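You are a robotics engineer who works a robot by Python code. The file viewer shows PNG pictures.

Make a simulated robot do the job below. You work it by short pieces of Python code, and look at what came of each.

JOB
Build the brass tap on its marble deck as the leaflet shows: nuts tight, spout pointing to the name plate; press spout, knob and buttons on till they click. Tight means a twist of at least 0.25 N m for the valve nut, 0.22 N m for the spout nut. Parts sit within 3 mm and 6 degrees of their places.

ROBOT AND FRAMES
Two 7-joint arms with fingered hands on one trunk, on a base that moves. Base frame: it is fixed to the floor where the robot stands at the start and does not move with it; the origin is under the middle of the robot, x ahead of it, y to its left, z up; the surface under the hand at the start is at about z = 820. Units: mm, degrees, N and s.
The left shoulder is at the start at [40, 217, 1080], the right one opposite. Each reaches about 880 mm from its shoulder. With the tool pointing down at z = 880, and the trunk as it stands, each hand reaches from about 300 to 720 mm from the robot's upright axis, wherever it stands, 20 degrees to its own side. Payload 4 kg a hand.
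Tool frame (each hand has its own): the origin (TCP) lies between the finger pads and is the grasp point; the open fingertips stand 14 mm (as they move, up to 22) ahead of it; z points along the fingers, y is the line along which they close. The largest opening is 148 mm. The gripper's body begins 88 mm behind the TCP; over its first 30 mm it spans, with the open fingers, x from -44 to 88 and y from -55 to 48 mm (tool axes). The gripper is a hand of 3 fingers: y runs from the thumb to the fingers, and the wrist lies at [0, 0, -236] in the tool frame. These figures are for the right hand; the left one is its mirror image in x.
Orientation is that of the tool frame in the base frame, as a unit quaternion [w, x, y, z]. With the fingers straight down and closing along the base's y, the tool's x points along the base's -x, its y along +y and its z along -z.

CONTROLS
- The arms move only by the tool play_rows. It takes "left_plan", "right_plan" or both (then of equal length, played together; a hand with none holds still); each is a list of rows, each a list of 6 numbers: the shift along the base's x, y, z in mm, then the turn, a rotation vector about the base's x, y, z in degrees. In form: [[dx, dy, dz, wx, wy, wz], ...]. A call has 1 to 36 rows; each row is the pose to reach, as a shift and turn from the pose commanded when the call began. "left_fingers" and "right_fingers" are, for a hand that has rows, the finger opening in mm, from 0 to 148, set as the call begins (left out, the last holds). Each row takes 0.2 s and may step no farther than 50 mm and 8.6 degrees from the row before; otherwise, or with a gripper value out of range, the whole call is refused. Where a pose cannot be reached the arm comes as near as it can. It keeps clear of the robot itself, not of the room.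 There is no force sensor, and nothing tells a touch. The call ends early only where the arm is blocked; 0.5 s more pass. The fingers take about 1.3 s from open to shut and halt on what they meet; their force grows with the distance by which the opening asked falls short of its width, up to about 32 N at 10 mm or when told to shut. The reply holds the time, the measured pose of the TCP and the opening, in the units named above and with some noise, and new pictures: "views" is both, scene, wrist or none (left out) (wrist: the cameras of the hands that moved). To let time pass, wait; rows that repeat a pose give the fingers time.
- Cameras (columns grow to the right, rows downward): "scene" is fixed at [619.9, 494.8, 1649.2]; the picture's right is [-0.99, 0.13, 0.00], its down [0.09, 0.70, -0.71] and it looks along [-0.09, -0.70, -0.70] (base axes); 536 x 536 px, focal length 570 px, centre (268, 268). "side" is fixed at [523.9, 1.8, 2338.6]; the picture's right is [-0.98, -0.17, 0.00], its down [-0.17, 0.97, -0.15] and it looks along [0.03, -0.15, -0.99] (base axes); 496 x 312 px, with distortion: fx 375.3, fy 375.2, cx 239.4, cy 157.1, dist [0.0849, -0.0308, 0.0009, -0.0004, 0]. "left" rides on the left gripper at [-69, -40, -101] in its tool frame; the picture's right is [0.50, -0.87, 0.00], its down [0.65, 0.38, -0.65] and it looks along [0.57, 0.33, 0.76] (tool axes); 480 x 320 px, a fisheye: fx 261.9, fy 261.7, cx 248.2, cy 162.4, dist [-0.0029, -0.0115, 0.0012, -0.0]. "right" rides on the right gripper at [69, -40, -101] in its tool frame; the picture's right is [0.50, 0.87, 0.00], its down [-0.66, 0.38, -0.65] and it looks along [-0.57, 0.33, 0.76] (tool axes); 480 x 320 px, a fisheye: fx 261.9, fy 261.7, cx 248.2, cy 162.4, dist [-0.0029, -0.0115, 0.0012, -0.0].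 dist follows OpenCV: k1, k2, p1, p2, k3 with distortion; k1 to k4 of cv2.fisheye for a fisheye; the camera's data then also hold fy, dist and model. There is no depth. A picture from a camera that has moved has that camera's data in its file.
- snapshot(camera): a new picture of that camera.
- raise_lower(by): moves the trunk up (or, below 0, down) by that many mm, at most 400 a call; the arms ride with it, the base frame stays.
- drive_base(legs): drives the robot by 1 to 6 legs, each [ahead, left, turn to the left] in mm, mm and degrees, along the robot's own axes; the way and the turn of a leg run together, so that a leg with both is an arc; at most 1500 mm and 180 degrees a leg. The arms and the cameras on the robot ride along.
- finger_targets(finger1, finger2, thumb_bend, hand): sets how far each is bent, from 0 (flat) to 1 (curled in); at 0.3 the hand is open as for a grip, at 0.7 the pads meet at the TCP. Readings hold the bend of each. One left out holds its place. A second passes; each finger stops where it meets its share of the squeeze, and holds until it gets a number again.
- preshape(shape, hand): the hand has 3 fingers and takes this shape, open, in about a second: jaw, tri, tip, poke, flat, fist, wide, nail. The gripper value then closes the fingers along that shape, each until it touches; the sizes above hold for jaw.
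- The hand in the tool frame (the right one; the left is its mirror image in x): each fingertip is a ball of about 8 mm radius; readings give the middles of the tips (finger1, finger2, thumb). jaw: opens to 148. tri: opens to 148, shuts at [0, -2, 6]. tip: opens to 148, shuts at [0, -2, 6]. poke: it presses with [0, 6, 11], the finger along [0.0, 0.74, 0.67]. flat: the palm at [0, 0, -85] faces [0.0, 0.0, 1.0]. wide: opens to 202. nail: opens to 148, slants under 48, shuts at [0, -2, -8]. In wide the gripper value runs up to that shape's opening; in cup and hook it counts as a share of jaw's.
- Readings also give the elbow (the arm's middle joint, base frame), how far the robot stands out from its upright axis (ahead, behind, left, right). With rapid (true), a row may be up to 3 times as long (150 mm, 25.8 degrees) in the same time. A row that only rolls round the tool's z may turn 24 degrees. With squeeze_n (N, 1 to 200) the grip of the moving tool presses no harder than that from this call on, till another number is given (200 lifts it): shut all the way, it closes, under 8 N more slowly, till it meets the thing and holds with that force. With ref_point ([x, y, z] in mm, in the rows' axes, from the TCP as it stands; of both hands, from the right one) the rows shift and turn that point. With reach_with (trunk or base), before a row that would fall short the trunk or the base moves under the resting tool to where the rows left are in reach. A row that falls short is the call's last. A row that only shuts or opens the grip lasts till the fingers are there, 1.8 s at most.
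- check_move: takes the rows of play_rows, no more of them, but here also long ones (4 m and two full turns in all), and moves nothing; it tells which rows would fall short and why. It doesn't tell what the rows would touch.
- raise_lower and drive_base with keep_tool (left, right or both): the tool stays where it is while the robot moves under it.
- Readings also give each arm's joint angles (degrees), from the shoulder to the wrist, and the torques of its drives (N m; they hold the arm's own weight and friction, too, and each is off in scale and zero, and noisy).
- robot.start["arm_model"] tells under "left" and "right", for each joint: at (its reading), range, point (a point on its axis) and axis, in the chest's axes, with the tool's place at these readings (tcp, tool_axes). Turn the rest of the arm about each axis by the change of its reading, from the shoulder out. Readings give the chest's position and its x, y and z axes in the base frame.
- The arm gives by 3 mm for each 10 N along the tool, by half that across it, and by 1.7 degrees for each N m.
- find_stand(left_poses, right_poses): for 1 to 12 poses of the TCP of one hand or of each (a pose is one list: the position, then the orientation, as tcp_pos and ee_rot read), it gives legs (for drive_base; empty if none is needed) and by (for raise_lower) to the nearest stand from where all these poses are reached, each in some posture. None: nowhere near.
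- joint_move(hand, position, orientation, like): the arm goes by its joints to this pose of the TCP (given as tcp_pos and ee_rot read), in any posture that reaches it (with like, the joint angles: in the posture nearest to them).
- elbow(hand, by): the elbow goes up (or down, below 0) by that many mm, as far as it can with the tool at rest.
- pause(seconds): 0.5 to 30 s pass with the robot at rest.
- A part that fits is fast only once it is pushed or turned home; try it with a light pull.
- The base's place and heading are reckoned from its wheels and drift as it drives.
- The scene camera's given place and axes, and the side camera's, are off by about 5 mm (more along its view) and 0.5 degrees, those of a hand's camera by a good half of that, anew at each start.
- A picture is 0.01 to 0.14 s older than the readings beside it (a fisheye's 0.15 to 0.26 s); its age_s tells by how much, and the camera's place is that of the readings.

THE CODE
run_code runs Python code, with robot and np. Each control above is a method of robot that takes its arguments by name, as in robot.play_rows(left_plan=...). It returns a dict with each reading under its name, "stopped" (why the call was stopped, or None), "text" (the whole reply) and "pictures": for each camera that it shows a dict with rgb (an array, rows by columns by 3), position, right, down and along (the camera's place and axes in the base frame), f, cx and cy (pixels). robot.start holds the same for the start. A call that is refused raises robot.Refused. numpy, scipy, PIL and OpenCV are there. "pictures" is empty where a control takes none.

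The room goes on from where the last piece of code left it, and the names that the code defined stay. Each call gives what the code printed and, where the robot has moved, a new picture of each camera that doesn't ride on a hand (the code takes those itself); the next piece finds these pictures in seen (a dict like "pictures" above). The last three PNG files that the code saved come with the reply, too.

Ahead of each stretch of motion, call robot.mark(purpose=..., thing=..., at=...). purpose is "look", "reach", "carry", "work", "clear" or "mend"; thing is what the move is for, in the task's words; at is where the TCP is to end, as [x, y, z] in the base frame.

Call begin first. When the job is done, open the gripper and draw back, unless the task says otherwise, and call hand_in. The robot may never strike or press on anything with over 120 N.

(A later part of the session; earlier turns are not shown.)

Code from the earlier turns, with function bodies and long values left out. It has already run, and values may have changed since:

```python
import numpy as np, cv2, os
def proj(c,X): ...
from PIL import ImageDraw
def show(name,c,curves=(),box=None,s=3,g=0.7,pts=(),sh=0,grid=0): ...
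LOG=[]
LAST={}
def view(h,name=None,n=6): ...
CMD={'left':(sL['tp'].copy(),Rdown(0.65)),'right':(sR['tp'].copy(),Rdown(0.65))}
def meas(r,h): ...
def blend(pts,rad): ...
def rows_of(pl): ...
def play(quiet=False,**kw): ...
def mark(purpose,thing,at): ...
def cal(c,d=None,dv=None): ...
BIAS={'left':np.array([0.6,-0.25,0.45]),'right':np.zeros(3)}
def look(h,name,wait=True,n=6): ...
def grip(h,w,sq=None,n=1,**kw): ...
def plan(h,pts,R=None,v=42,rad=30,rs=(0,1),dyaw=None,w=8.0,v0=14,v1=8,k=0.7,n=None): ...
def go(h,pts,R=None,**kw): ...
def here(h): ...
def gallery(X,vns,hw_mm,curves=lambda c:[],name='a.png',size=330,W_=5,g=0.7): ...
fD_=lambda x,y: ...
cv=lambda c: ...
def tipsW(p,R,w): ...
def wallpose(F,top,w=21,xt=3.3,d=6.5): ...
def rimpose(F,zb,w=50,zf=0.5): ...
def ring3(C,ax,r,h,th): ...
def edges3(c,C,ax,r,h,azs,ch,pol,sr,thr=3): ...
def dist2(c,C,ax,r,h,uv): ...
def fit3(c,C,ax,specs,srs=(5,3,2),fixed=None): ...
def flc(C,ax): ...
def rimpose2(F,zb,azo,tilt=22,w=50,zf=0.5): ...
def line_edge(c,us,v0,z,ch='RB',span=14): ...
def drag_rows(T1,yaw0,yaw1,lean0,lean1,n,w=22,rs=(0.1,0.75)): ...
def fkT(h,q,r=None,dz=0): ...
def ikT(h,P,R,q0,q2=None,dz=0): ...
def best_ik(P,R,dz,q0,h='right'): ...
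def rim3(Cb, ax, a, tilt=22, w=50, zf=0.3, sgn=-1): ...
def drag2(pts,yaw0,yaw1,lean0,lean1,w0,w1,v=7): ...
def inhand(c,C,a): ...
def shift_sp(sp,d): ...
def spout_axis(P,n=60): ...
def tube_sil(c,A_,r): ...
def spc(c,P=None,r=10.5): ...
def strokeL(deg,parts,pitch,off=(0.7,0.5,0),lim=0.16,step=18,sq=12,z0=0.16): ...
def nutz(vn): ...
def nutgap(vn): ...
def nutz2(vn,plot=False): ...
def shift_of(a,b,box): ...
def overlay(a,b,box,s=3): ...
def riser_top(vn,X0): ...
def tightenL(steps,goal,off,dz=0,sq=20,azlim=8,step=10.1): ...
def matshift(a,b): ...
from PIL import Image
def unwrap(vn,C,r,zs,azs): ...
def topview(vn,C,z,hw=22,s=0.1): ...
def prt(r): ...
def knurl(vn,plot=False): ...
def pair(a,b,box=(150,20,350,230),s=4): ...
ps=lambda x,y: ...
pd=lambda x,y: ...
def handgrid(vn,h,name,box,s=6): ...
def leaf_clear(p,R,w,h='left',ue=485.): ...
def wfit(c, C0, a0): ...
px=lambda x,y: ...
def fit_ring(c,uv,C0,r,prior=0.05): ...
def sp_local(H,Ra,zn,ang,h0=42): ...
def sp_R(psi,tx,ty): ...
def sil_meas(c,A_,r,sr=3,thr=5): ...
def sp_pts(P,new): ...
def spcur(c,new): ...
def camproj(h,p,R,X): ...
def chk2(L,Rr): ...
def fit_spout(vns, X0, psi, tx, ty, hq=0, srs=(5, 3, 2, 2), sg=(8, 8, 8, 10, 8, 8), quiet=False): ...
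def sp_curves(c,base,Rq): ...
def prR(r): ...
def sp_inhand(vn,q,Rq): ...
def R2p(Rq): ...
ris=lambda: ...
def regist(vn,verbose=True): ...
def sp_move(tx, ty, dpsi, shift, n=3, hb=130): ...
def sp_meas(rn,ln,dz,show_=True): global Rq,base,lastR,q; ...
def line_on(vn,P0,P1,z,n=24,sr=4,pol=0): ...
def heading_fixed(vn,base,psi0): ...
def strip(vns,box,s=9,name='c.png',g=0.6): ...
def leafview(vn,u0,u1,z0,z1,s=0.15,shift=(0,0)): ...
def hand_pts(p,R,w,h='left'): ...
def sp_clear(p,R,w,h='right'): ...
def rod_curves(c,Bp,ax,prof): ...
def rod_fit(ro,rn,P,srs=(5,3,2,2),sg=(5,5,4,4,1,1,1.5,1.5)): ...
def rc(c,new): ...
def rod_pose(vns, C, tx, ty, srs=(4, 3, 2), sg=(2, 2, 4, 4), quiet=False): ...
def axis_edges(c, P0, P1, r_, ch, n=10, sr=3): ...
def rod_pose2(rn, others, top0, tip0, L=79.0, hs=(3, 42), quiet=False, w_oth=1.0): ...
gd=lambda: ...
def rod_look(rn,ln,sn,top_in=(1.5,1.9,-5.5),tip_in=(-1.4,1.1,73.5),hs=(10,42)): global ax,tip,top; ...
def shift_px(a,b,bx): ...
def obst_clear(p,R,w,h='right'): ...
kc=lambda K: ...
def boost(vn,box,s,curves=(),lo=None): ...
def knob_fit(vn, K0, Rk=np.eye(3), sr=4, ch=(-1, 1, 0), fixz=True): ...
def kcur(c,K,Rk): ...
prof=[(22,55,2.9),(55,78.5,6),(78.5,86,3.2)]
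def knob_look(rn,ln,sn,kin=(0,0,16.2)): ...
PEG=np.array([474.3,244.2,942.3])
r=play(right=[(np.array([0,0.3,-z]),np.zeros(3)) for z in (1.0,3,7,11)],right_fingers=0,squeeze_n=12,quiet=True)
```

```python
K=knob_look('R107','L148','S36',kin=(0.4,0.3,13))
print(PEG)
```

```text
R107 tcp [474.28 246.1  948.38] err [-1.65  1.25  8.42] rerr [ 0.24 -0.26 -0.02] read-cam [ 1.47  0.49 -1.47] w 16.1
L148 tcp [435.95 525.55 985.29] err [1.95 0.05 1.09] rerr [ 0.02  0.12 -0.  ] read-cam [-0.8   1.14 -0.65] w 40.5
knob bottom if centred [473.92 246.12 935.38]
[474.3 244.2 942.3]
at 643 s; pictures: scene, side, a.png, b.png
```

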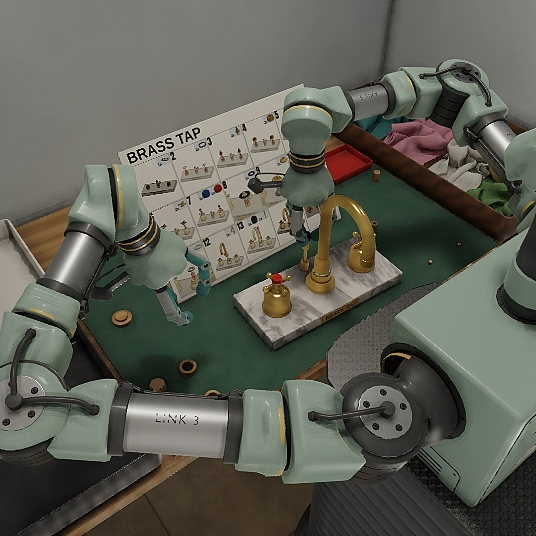

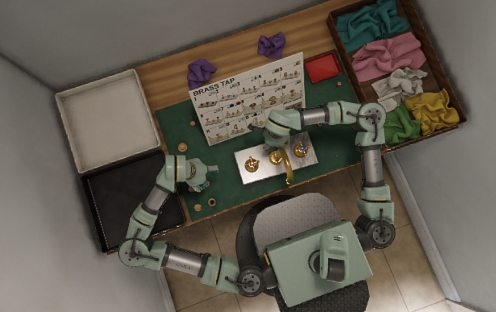

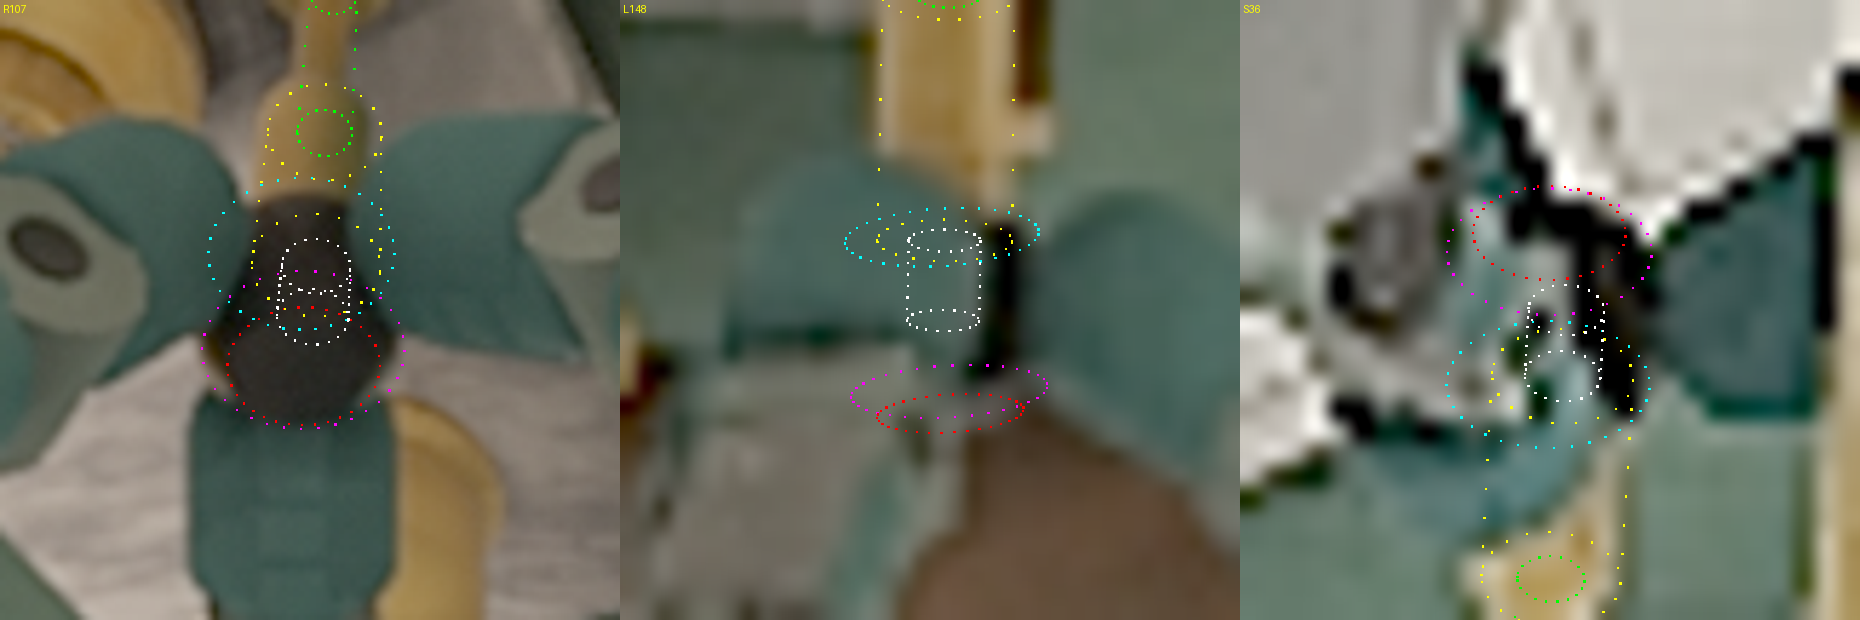

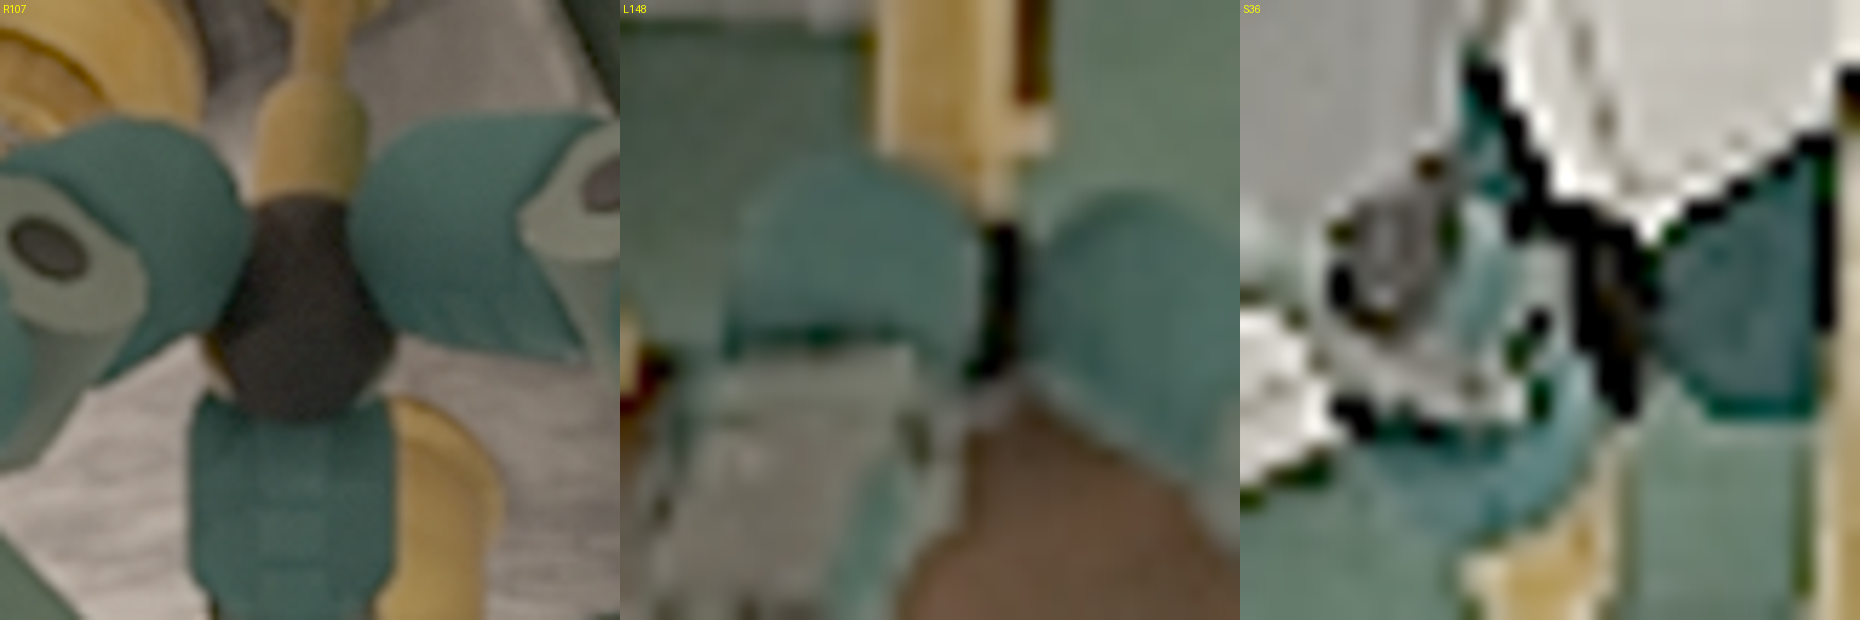

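```python
p=np.array([474.3,246.1,948.0]); R=CMD['right'][1]
for dz in (0,3,5,8,15,25,40): print(dz,obst_clear(p+[0,0,dz],R,16), obst_clear(p+[0,0,dz]-R[:,2]*0+np.array([0.07*dz,0,0]),R,30))
```

```text
0 [75.7 97.6  1.3  4.2 46.4] [75.2 93.4  8.1  4.2 40.1]
3 [78.7 99.2  2.1  4.6 47.6] [78.2 94.8  8.8  4.8 41.5]
5 [ 80.7 100.2   2.9   4.8  48.5] [80.2 95.7  9.5  5.2 42.5]
8 [ 83.7 101.7   4.5   5.4  49.8] [83.2 97.  10.8  6.  44. ]
15 [ 90.7 105.3   9.2   7.2  53.3] [ 90.3 100.2  14.8   8.2  48.1]
25 [100.7 110.4  17.4  10.7  59.2] [100.3 104.7  22.1  12.3  54.8]
40 [115.7 118.   31.1  18.   69.7] [115.3 111.4  34.9  20.4  66.3]
at 643 s; pictures: none, as the robot has not moved
```

```python
h0=here('right').copy()
mark('work','knob (light pull)',h0+[0,0,11])
z=np.zeros(3)
r=play(right=[(np.array([0,0,3.]),z),(np.array([0,0,6.]),z),(np.array([0,0,8.5]),z),(np.array([0,0,11.]),z)],squeeze_n=12,quiet=True); prR(r)
K=knob_look('R108','L149','S37',kin=(0.4,0.3,13))
gallery(np.array([474.3,245,915.]),['L148','L149','S36','S37'],50,name='c.png',size=480,g=0.6)
```

```text
644.3 [475.  245.4 952.4] yaw -152.7 lag [ 0.06 -0.11 -0.07] tq [19.14, 0.28, 6.71, -2.36, 0.13, 0.07, -0.12] err [-1.   0.5  1.4] az [ 28. 152. -90.] rho [14.2 14.1 13.9] z [5.1 4.5 4.8] w 15.4
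R108 tcp [476.08 244.61 952.59] err [ 0.15 -0.24  1.63] rerr [-0.01 -0.1  -0.01] read-cam [0.74 2.25 0.35] w 15.4
L149 tcp [436.35 525.66 985.19] err [2.35 0.16 0.99] rerr [ 0.02  0.13 -0.  ] read-cam [-0.78  1.14 -0.65] w 40.5
knob bottom if centred [475.69 244.57 939.58]
at 645 s; pictures: scene, side, a.png, b.png, c.png
```

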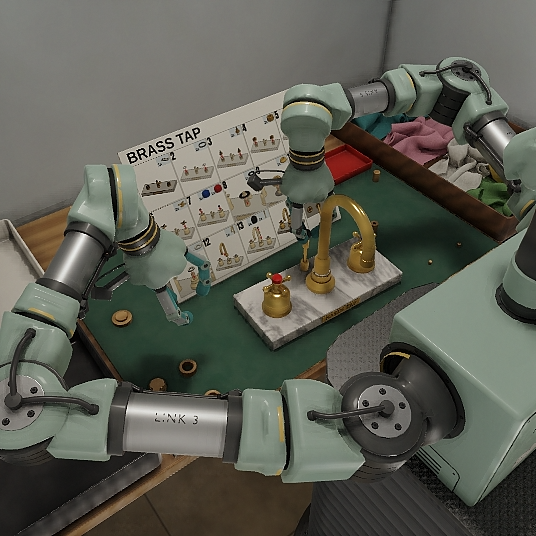

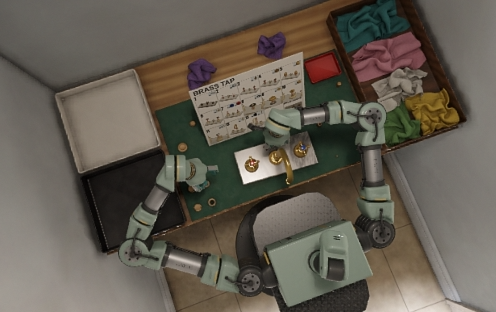

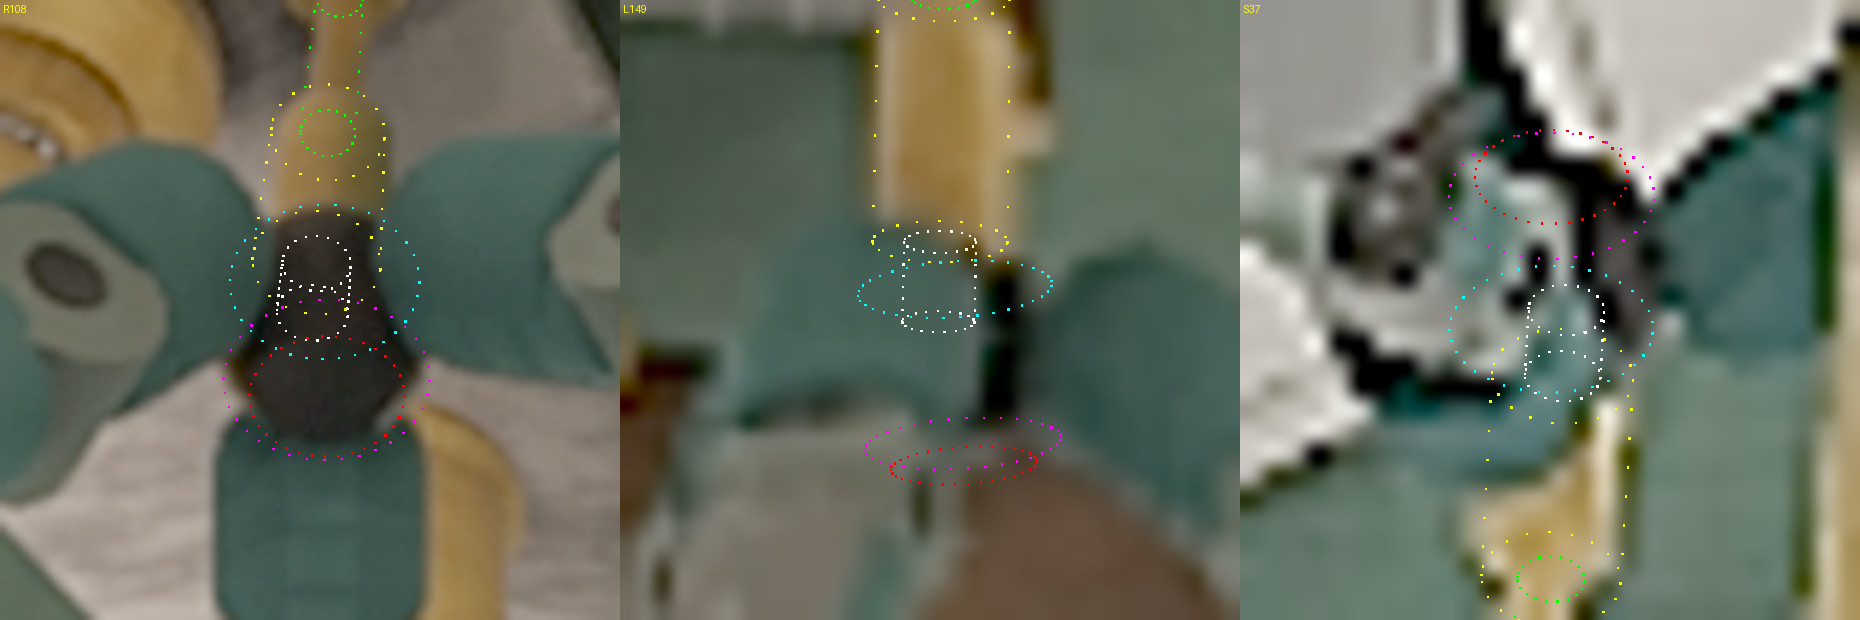

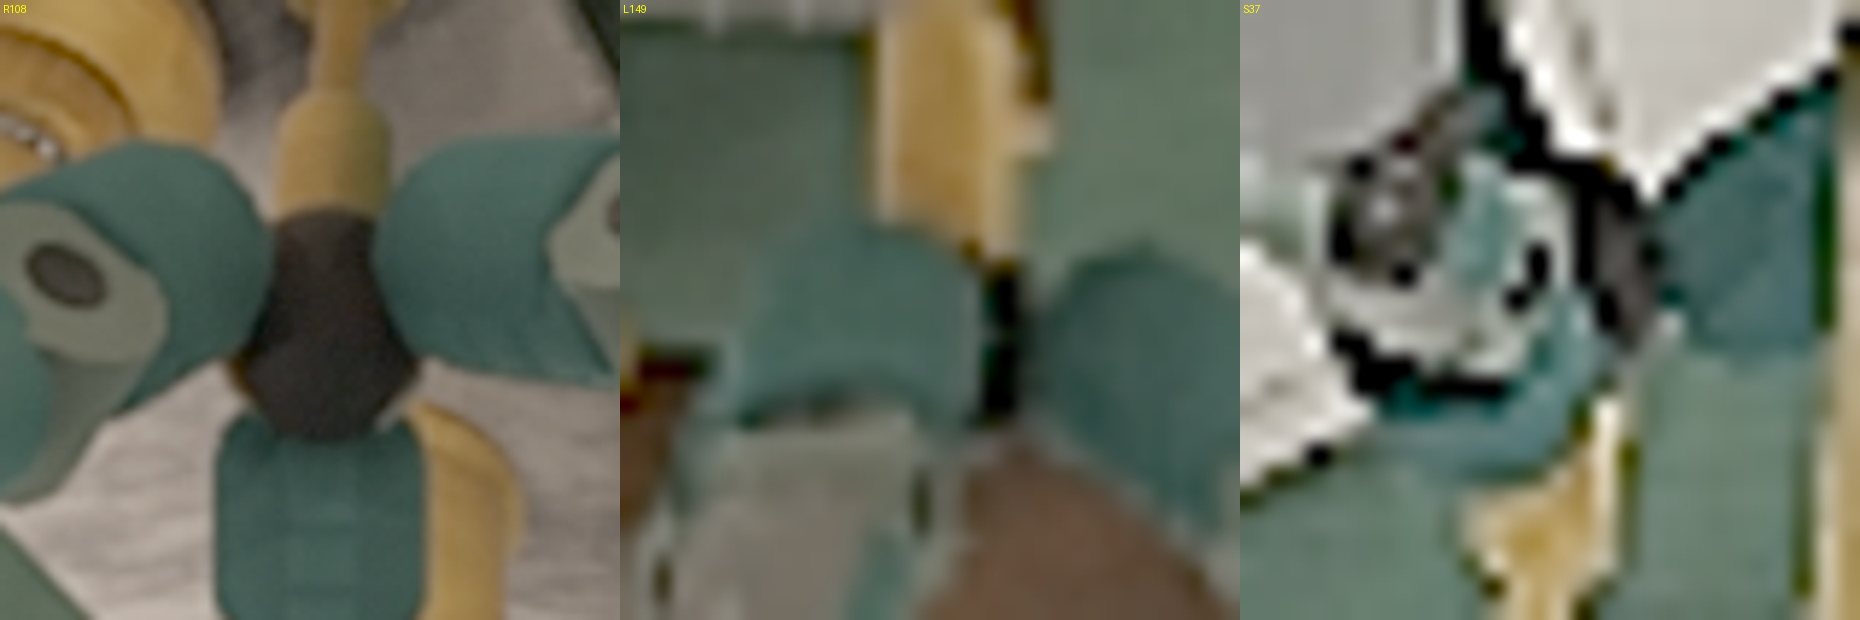

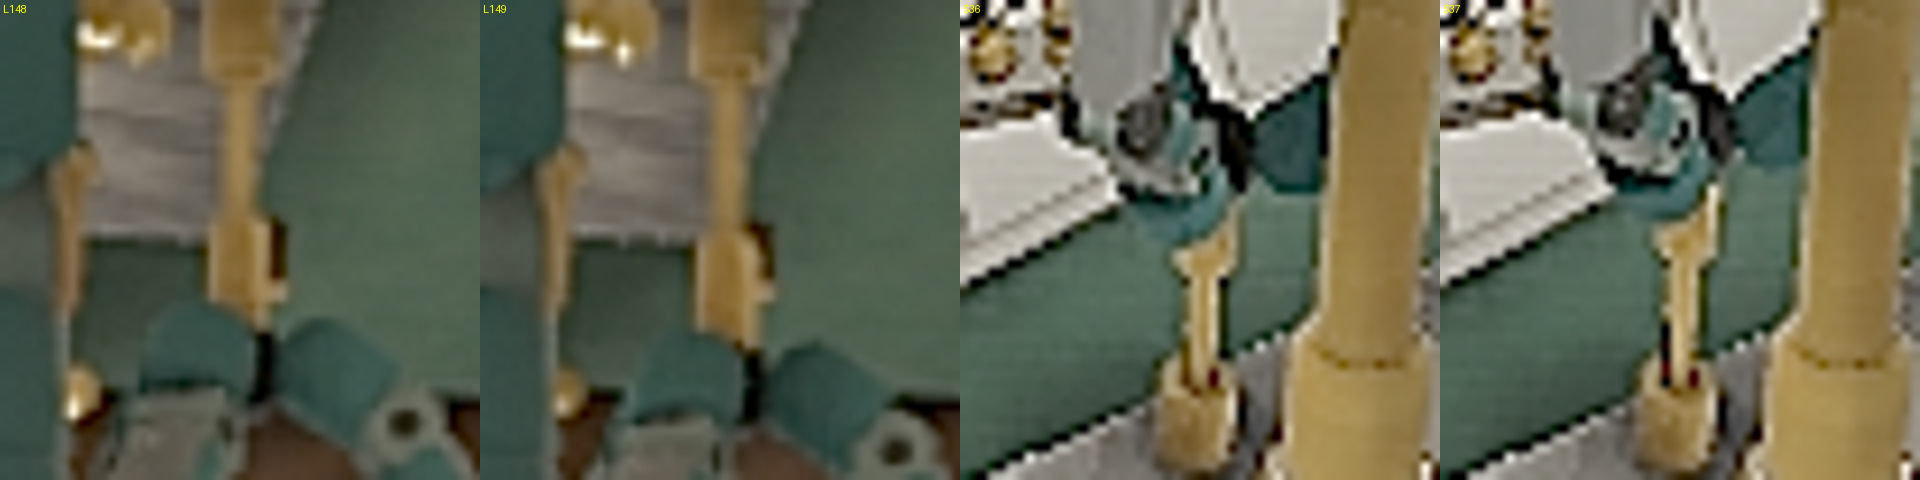

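```python
print(prof)
def line_profile(vn,base,off,z0,z1,dz=0.25):
    c=cal(vn); import cv2
    zs=np.arange(z0,z1,dz); P=np.c_[np.full(len(zs),base[0]+off[0]),np.full(len(zs),base[1]+off[1]),zs]
    uv=np.array([proj(c,x) for x in P]).astype(np.float32)
    im=np.asarray(c['rgb'],np.float32)
    return zs,cv2.remap(im,uv[:,0][None],uv[:,1][None],cv2.INTER_CUBIC)[0]
for vn,K in (('R107',[474.3,245.6]),('R108',[475.7,244.6])):
    c=cal(vn); d=c['position'][:2]-np.array(K); d/=np.linalg.norm(d); print(vn,c['position'].round(1),d.round(2))
show('a.png',cal('R107'),box=(190,90,310,230),s=7,g=0.6); show('b.png',cal('R108'),box=(190,90,310,230),s=7,g=0.6)
```

```text
[(22, 55, 2.9), (55, 78.5, 6), (78.5, 86, 3.2)]
R107 [ 522.7  313.8 1046.8] [0.58 0.82]
R108 [ 524.8  312.7 1050.6] [0.58 0.81]
at 645 s; pictures: a.png, b.png
```

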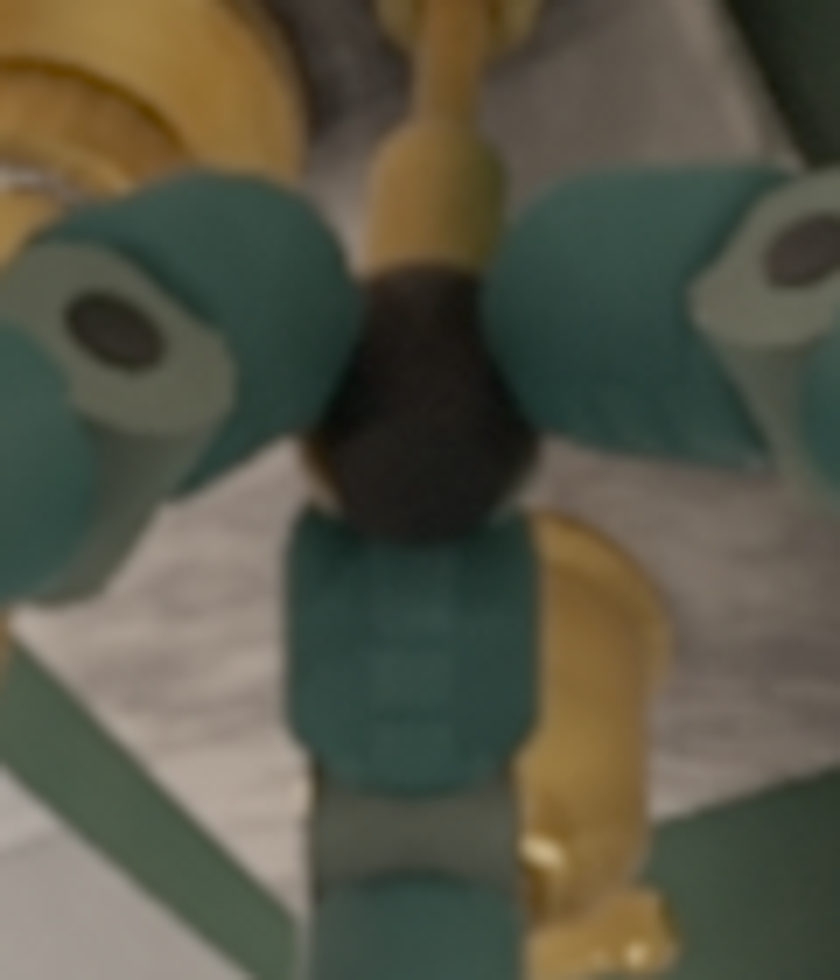

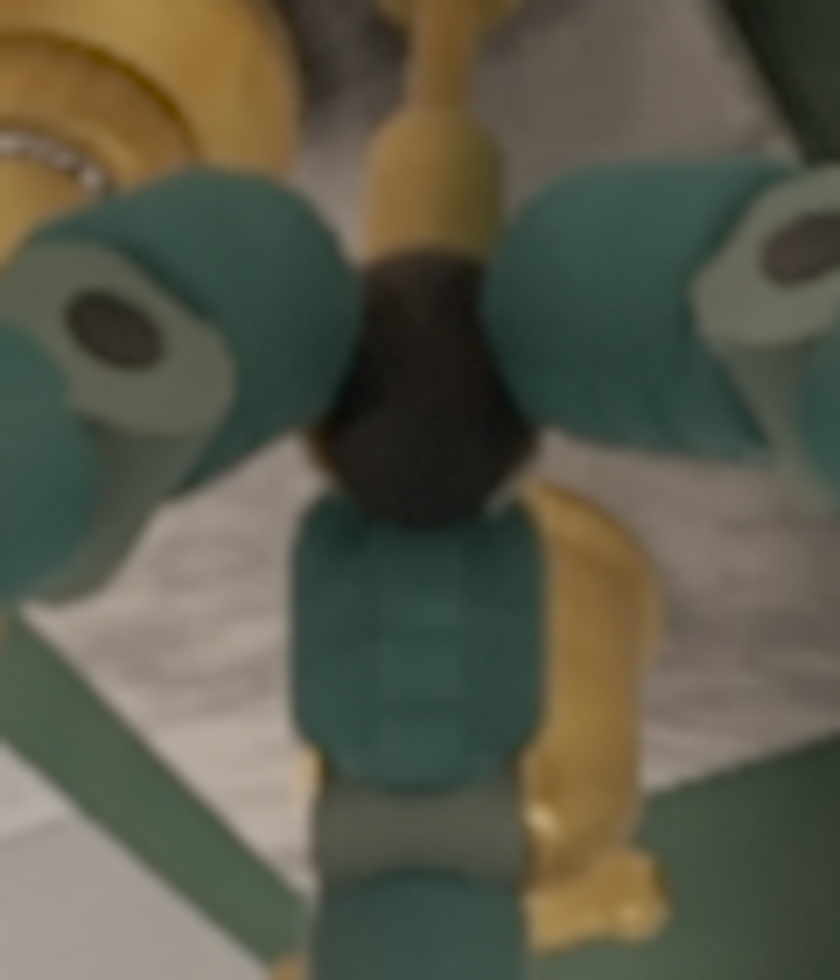

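```python
for i in range(138,150):
    try:
        c=cal('L%d'%i); print(i,c['position'].round(1),proj(c,np.array([474.3,244.6,935.])).round(1))
    except Exception as e: print(i,'-',e)
c=cal('L148'); print('elev',np.degrees(np.arctan2(c['position'][2]-935,np.linalg.norm(c['position'][:2]-[474.3,244.6]))))
```

```text
138 [ 487.2  496.  1045.9] [254.2 197.9]
139 [ 448.3  628.8 1060.6] [282.6 225. ]
140 [ 448.3  628.9 1060.6] [282.6 225. ]
141 [ 448.3  628.9 1060.6] [282.6 225. ]
142 [ 448.3  628.9 1060.6] [282.6 225. ]
143 [ 448.4  628.8 1060.6] [282.5 225. ]
144 [ 448.2  628.8 1060.6] [282.6 225. ]
145 [ 448.3  628.9 1060.7] [282.6 225. ]
146 [ 448.4  628.8 1060.6] [282.5 225. ]
147 [ 447.8  628.9 1060.7] [282.9 225. ]
148 [ 447.9  628.8 1060.8] [282.9 224.9]
149 [ 448.3  628.9 1060.7] [282.6 225. ]
elev 18.095579299796395
at 645 s; pictures: none, as the robot has not moved
```

```python
ims=[]
for vn in ('L139','L140','L144','L146','L147','L148','L149'):
    im=show(None,cal(vn),box=(271,185,295,245),s=12,g=0.6,sh=0.7); d=ImageDraw.Draw(im); d.text((3,3),vn,fill='yellow')
    for y in range(190,245,5): d.line([(0,(y-185+.5)*12),(14,(y-185+.5)*12)],fill='red'); d.text((16,(y-185+.5)*12-5),str(y),fill='red')
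    ims.append(im)
W=sum(i.size[0] for i in ims); o=Image.new('RGB',(W,ims[0].size[1])); x=0
for i in ims: o.paste(i,(x,0)); x+=i.size[0]
o.save('a.png')
c=cal('L148'); print([ (z,proj(c,np.array([474.3,244.6,z])).round(1)) for z in (911.5,935,942.3,951.5)])
```

```text
[(911.5, array([283.1, 210.7])), (935, array([282.9, 224.9])), (942.3, array([282.8, 229.4])), (951.5, array([282.7, 235.2]))]
at 645 s; pictures: none, as the robot has not moved
```

View a.png

```text
The path a.png is not an absolute path, it should start with `/`. Maybe you meant /a.png?
```

```python
import os; print(os.getcwd(), o.size); o.save('cmp.png')
```

```text
/workdir/runs/start0 (2016, 720)
at 645 s; pictures: none, as the robot has not moved
```

```python
o.resize((1820,650),Image.LANCZOS).save('a.png')
```

```text
at 645 s; pictures: a.png
```

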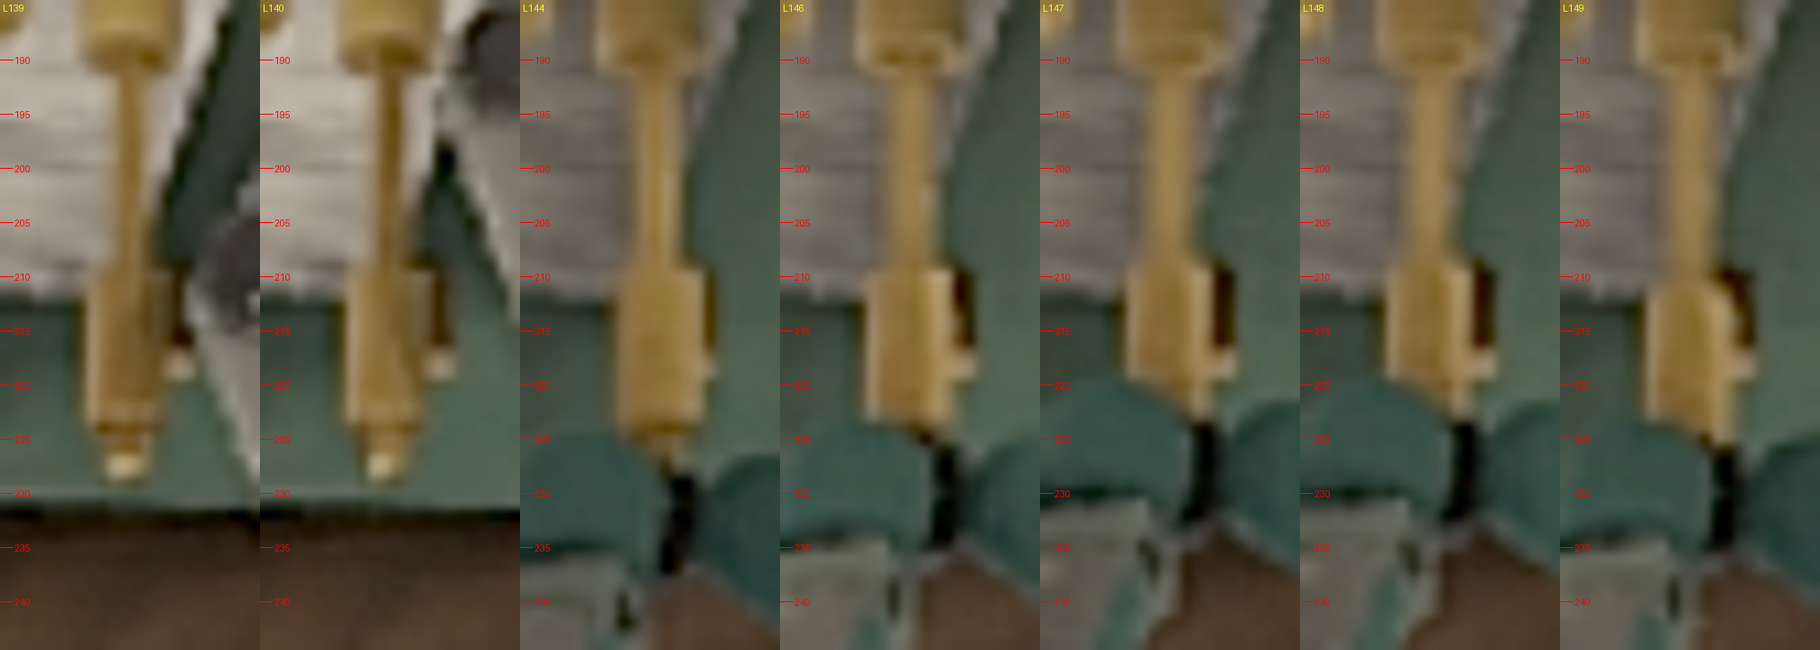

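```python
h0=here('right').copy()
mark('work','knob (set the rod down, press home)',h0+[0,0,-13.5])
z=np.zeros(3)
r=play(right=[(np.array([0,0,-4.]),z),(np.array([0,0,-8.]),z),(np.array([0.2,0,-11.]),z),(np.array([0.4,0,-13.5]),z)],squeeze_n=20,quiet=True); prR(r)
look('right','R109',n=6); look('left','L150',wait=False,n=6)
def cmpL(vns,name='a.png'):
    ims=[]
    for vn in vns:
        im=show(None,cal(vn),box=(271,185,295,245),s=12,g=0.6,sh=0.7); d=ImageDraw.Draw(im); d.text((3,3),vn,fill='yellow')
        for y in range(190,245,5): d.line([(0,(y-185+.5)*12),(14,(y-185+.5)*12)],fill='red'); d.text((16,(y-185+.5)*12-5),str(y),fill='red')
        ims.append(im)
    W=sum(i.size[0] for i in ims); o=Image.new('RGB',(W,ims[0].size[1])); x=0
    for i in ims: o.paste(i,(x,0)); x+=i.size[0]
    o.save(name)
cmpL(['L140','L146','L148','L149','L150'])
ims=[show(None,cal(vn),box=(215,90,285,180),s=7,g=0.6) for vn in ('R107','R108','R109')]
o=Image.new('RGB',(3*ims[0].size[0],ims[0].size[1]))
for i,t in enumerate(ims): o.paste(t,(i*t.size[0],0))
o.save('b.png')
```

```text
645.8 [474.2 245.4 946.3] yaw -152.6 lag [ 0.22 -0.44  0.07] tq [11.32, 0.06, 2.11, -0.86, -0.3, -0.23, -0.02] err [-2.1  0.6  8.8] az [ 28. 145. -92.] rho [14.2 12.9 12.1] z [5.1 4.  4.4] w 16.0
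R109 tcp [474.8  245.3  946.33] err [-1.53  0.45  8.87] rerr [ 0.26 -0.4   0.01] read-cam [ 1.9   1.09 -0.55] w 15.9
L150 tcp [436.01 525.08 985.11] err [ 2.01 -0.42  0.91] rerr [0.02 0.13 0.  ] read-cam [-0.79 -0.25 -0.85] w 40.5
at 646 s; pictures: scene, side, a.png, b.png
```

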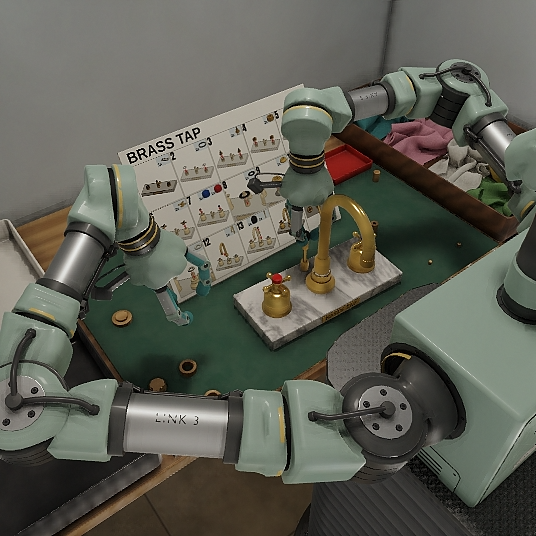

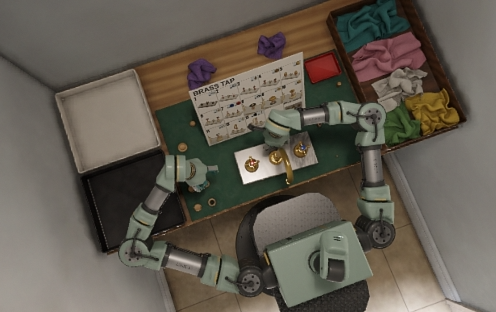

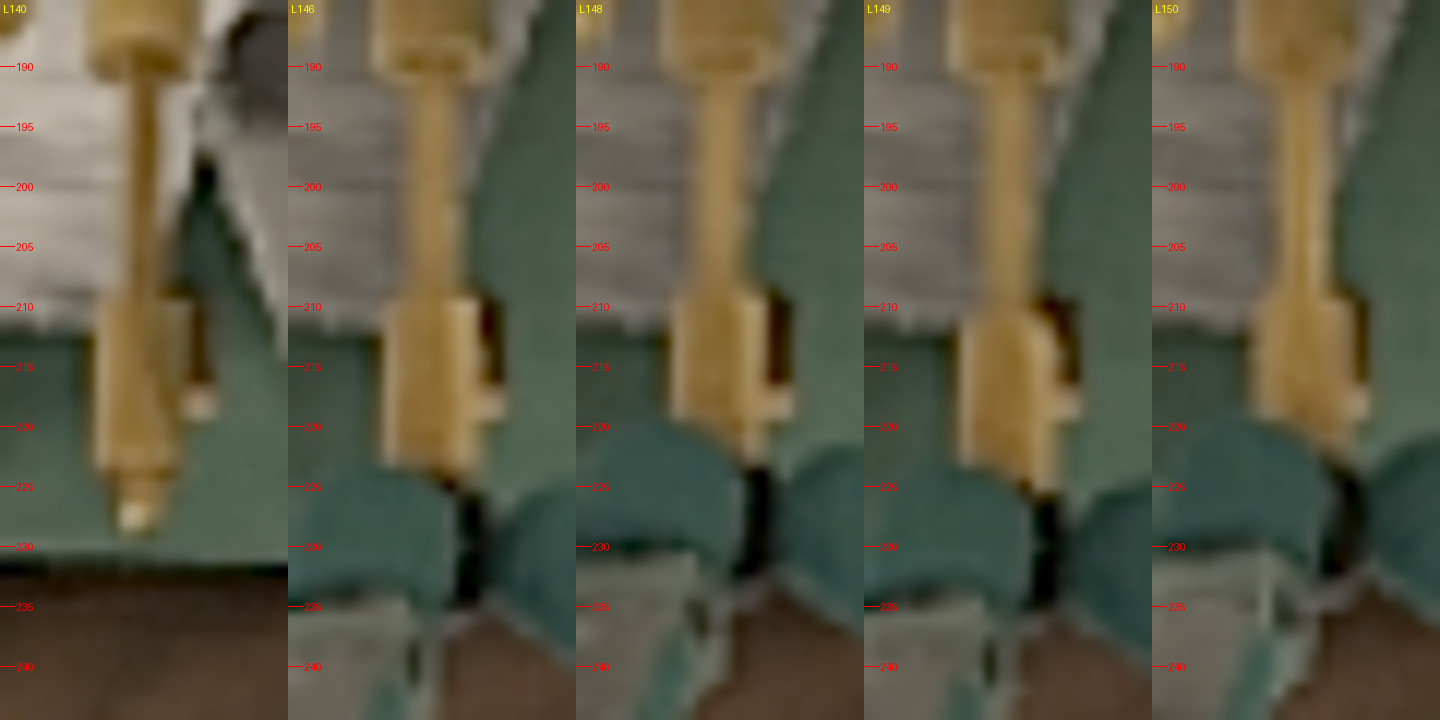

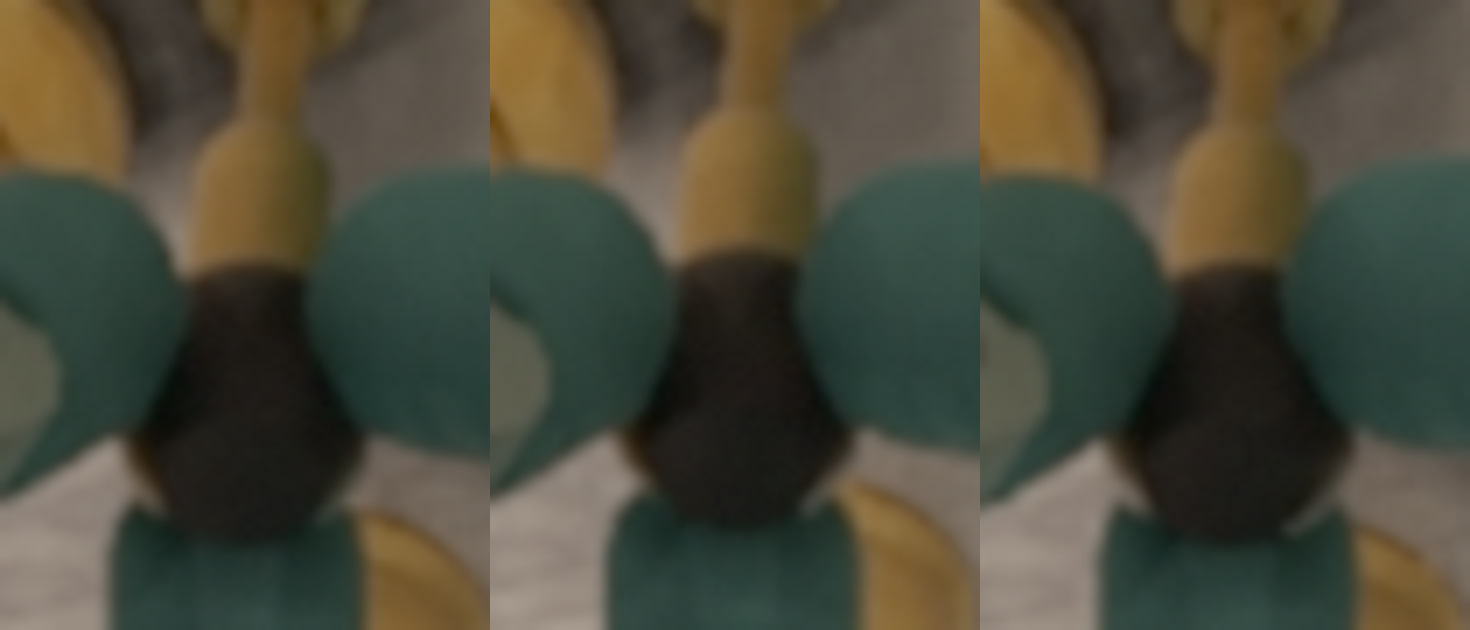

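```python
R=CMD['right'][1]; p0=np.array([475.3,245.0,948.0]); up=-R[:,2]
pts=[p0+up*42, np.array([503,225,1003.]), np.array([505,120,1015.]), np.array([480,10,1020.])]
path=blend([p0]+pts,25)
s=np.r_[0,np.cumsum(np.linalg.norm(np.diff(path,axis=0),axis=1))]
for sk in np.r_[np.arange(0,80,8),np.arange(80,s[-1],20),s[-1]]:
    p=np.array([np.interp(sk,s,path[:,j]) for j in range(3)])
    C,r_=hand_pts(p,R,36,'right'); kn=(np.hypot(np.maximum(np.hypot(C[:,0]-474.8,C[:,1]-245)-8.6,0),np.maximum(C[:,2]-952,0))-r_).min()
    print(round(sk),p.round(0),obst_clear(p,R,36),round(kn,1))
pl=plan('right',np.array(pts)-BIAS['right'],None,rad=25)
print(len(pl),robot.check_move(right_plan=rows_of(pl))['text'][:600])
```

```text
0 [475. 245. 948.] [75.2 89.9 11.5  5.1 37. ] 8.8
8 [476. 245. 956.] [83.2 93.5 13.9  6.9 41.1] 8.6
16 [476. 245. 964.] [91.2 97.1 18.1  9.5 46. ] 9.6
24 [477. 245. 972.] [ 99.2 100.4  23.3  13.   51.5] 13.5
32 [479. 244. 980.] [107.1 102.9  28.7  17.8  57.3] 18.5
40 [482. 242. 987.] [114.6 104.2  33.8  23.9  63. ] 23.7
48 [486. 239. 993.] [121.  103.6  38.   31.   67.8] 28.2
56 [491. 234. 997.] [125.7 101.   40.8  36.5  71.3] 31.5
64 [ 496.  229. 1000.] [129.3  98.2  43.2  38.2  73.1] 34.1
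72 [ 500.  222. 1002.] [131.6  96.3  45.7  38.4  73.6] 36.5
80 [ 502.  214. 1004.] [133.4  95.3  48.4  38.1  73.1] 38.7
100 [ 504.  195. 1006.] [136.2  95.3  56.6  37.9  70.5] 46.0
120 [ 504.  175. 1009.] [138.4  96.2  68.2  42.7  69.9] 57.6
140 [ 504.  155. 1011.] [140.7  97.   82.6  52.8  72.5] 72.5
160 [ 504.  135. 1013.] [142.9  98.   98.6  66.2  75.4] 89.1
180 [ 503.  115. 1015.] [144.7 100.2 115.2  80.6  75.7] 106.3
200 [ 499.   96. 1016.] [145.8 103.8 132.1  95.5  77.4] 123.5
220 [ 495.   76. 1017.] [146.7 108.  149.1 111.2  81.2] 140.1
240 [ 491.   57. 1018.] [148.3 112.3 165.9 127.9  87.7] 157.3
260 [ 486.   37. 1019.] [152.3 116.6 183.3 145.3  96.8] 174.0
280 [ 482.   18. 1020.] [158.4 120.8 199.9 163.2 108.2] 190.8
288 [ 480.   10. 1020.] [161.4 122.5 206.6 170.4 113.2] 197.7
10 every row is in reach
right fingertips at the last pose, as now bent (base frame): [[252.0, -424.0, 1014.0], [233.0, -411.0, 1016.0], [253.0, -401.0, 1015.0]]
at 646 s; pictures: scene, side
```

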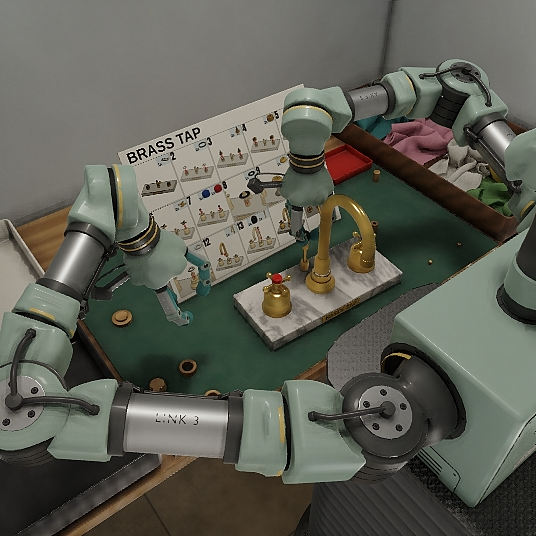

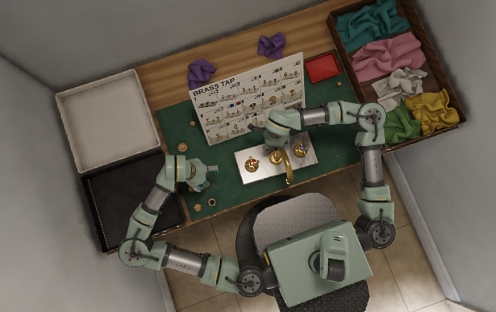

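```python
mark('clear','knob',[480,10,1020])
z=np.zeros(3)
r=play(right=[(np.array([-0.2,0,4.]),z),(np.array([-0.4,0,8.]),z)],squeeze_n=20,quiet=True); prR(r)
r=grip('right',36,20,quiet=True); prR(r)
look('right','R110',wait=False,n=6); look('left','L151',wait=False,n=6)
if not r['stopped'] and r['right_width']>30:
    up=-CMD['right'][1][:,2]
    pts=[np.array([475.3,245.0,948.0])+up*42, np.array([503,225,1003.]), np.array([505,120,1015.]), np.array([480,10,1020.])]
    r=go('right',pts,None,rad=25,v=42,v0=12,squeeze_n=20)
look('left','L152',wait=False,n=8); look('right','R111',wait=False,n=6)
view('scene','S38',16); view('side','D7',12)
show('a.png',cal('S38'),box=(225,175,415,355),s=6,g=0.8)
show('b.png',cal('R110'),box=(150,40,350,240),s=5,g=0.6)
cmpL(['L140','L150','L151','L152'],'c.png')
```

```text
647.3 [473.7 245.8 947.3] yaw -152.6 lag [ 0.15 -0.03  0.07] tq [17.16, 0.67, 5.91, -1.57, -0.03, 0.05, -0.12] err [-2.2  1.   1.8] az [ 28. 151. -92.] rho [14.2 13.8 12.1] z [5.1 4.8 4.4] w 15.5
648.4 [472.4 244.6 946.1] yaw -152.7 lag [-0.02 -0.03 -0.03] tq [18.93, 0.2, 6.33, -1.98, 0.07, 0.0, -0.08] err [-3.5 -0.2  0.6] az [ 32. 148. -90.] rho [25.  25.1 26.4] z [5.1 5.6 4.4] w 37.8
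R110 tcp [473.29 244.83 947.07] err [-2.64 -0.02  1.61] rerr [-0.03 -0.06 -0.  ] read-cam [ 0.93  0.79 -1.29] w 37.8
L151 tcp [435.44 524.82 985.31] err [ 1.44 -0.68  1.11] rerr [ 0.02  0.13 -0.  ] read-cam [-2.88 -0.76 -0.35] w 40.5
t=651.5 right p=[ 478.     9.  1019.5] err=[-3.3 -0.4  1.2] yaw=-152.7 rerr=[ 0.14 -0.19 -0.04] w=37.3 q=[120.7, 48.5, -102.3, 100.9, -107.7, 123.0, -107.4]
   tips=[[22.4, 14.3, 5.5], [-21.5, 12.7, 5.2], [0.1, -26.4, 4.4]] tq=[14.64, -4.44, 6.18, -2.88, 0.09, -0.05, -0.01]
L152 tcp [435.83 524.09 985.29] err [ 1.83 -1.41  1.09] rerr [ 0.04  0.09 -0.01] read-cam [-0.34 -0.02 -2.16] w 40.5
R111 tcp [ 478.84    8.95 1019.81] err [-2.46 -0.45  1.51] rerr [ 0.06 -0.14 -0.  ] read-cam [ 0.88  1.26 -0.18] w 37.3
at 652 s; pictures: scene, side, a.png, b.png, c.png
```

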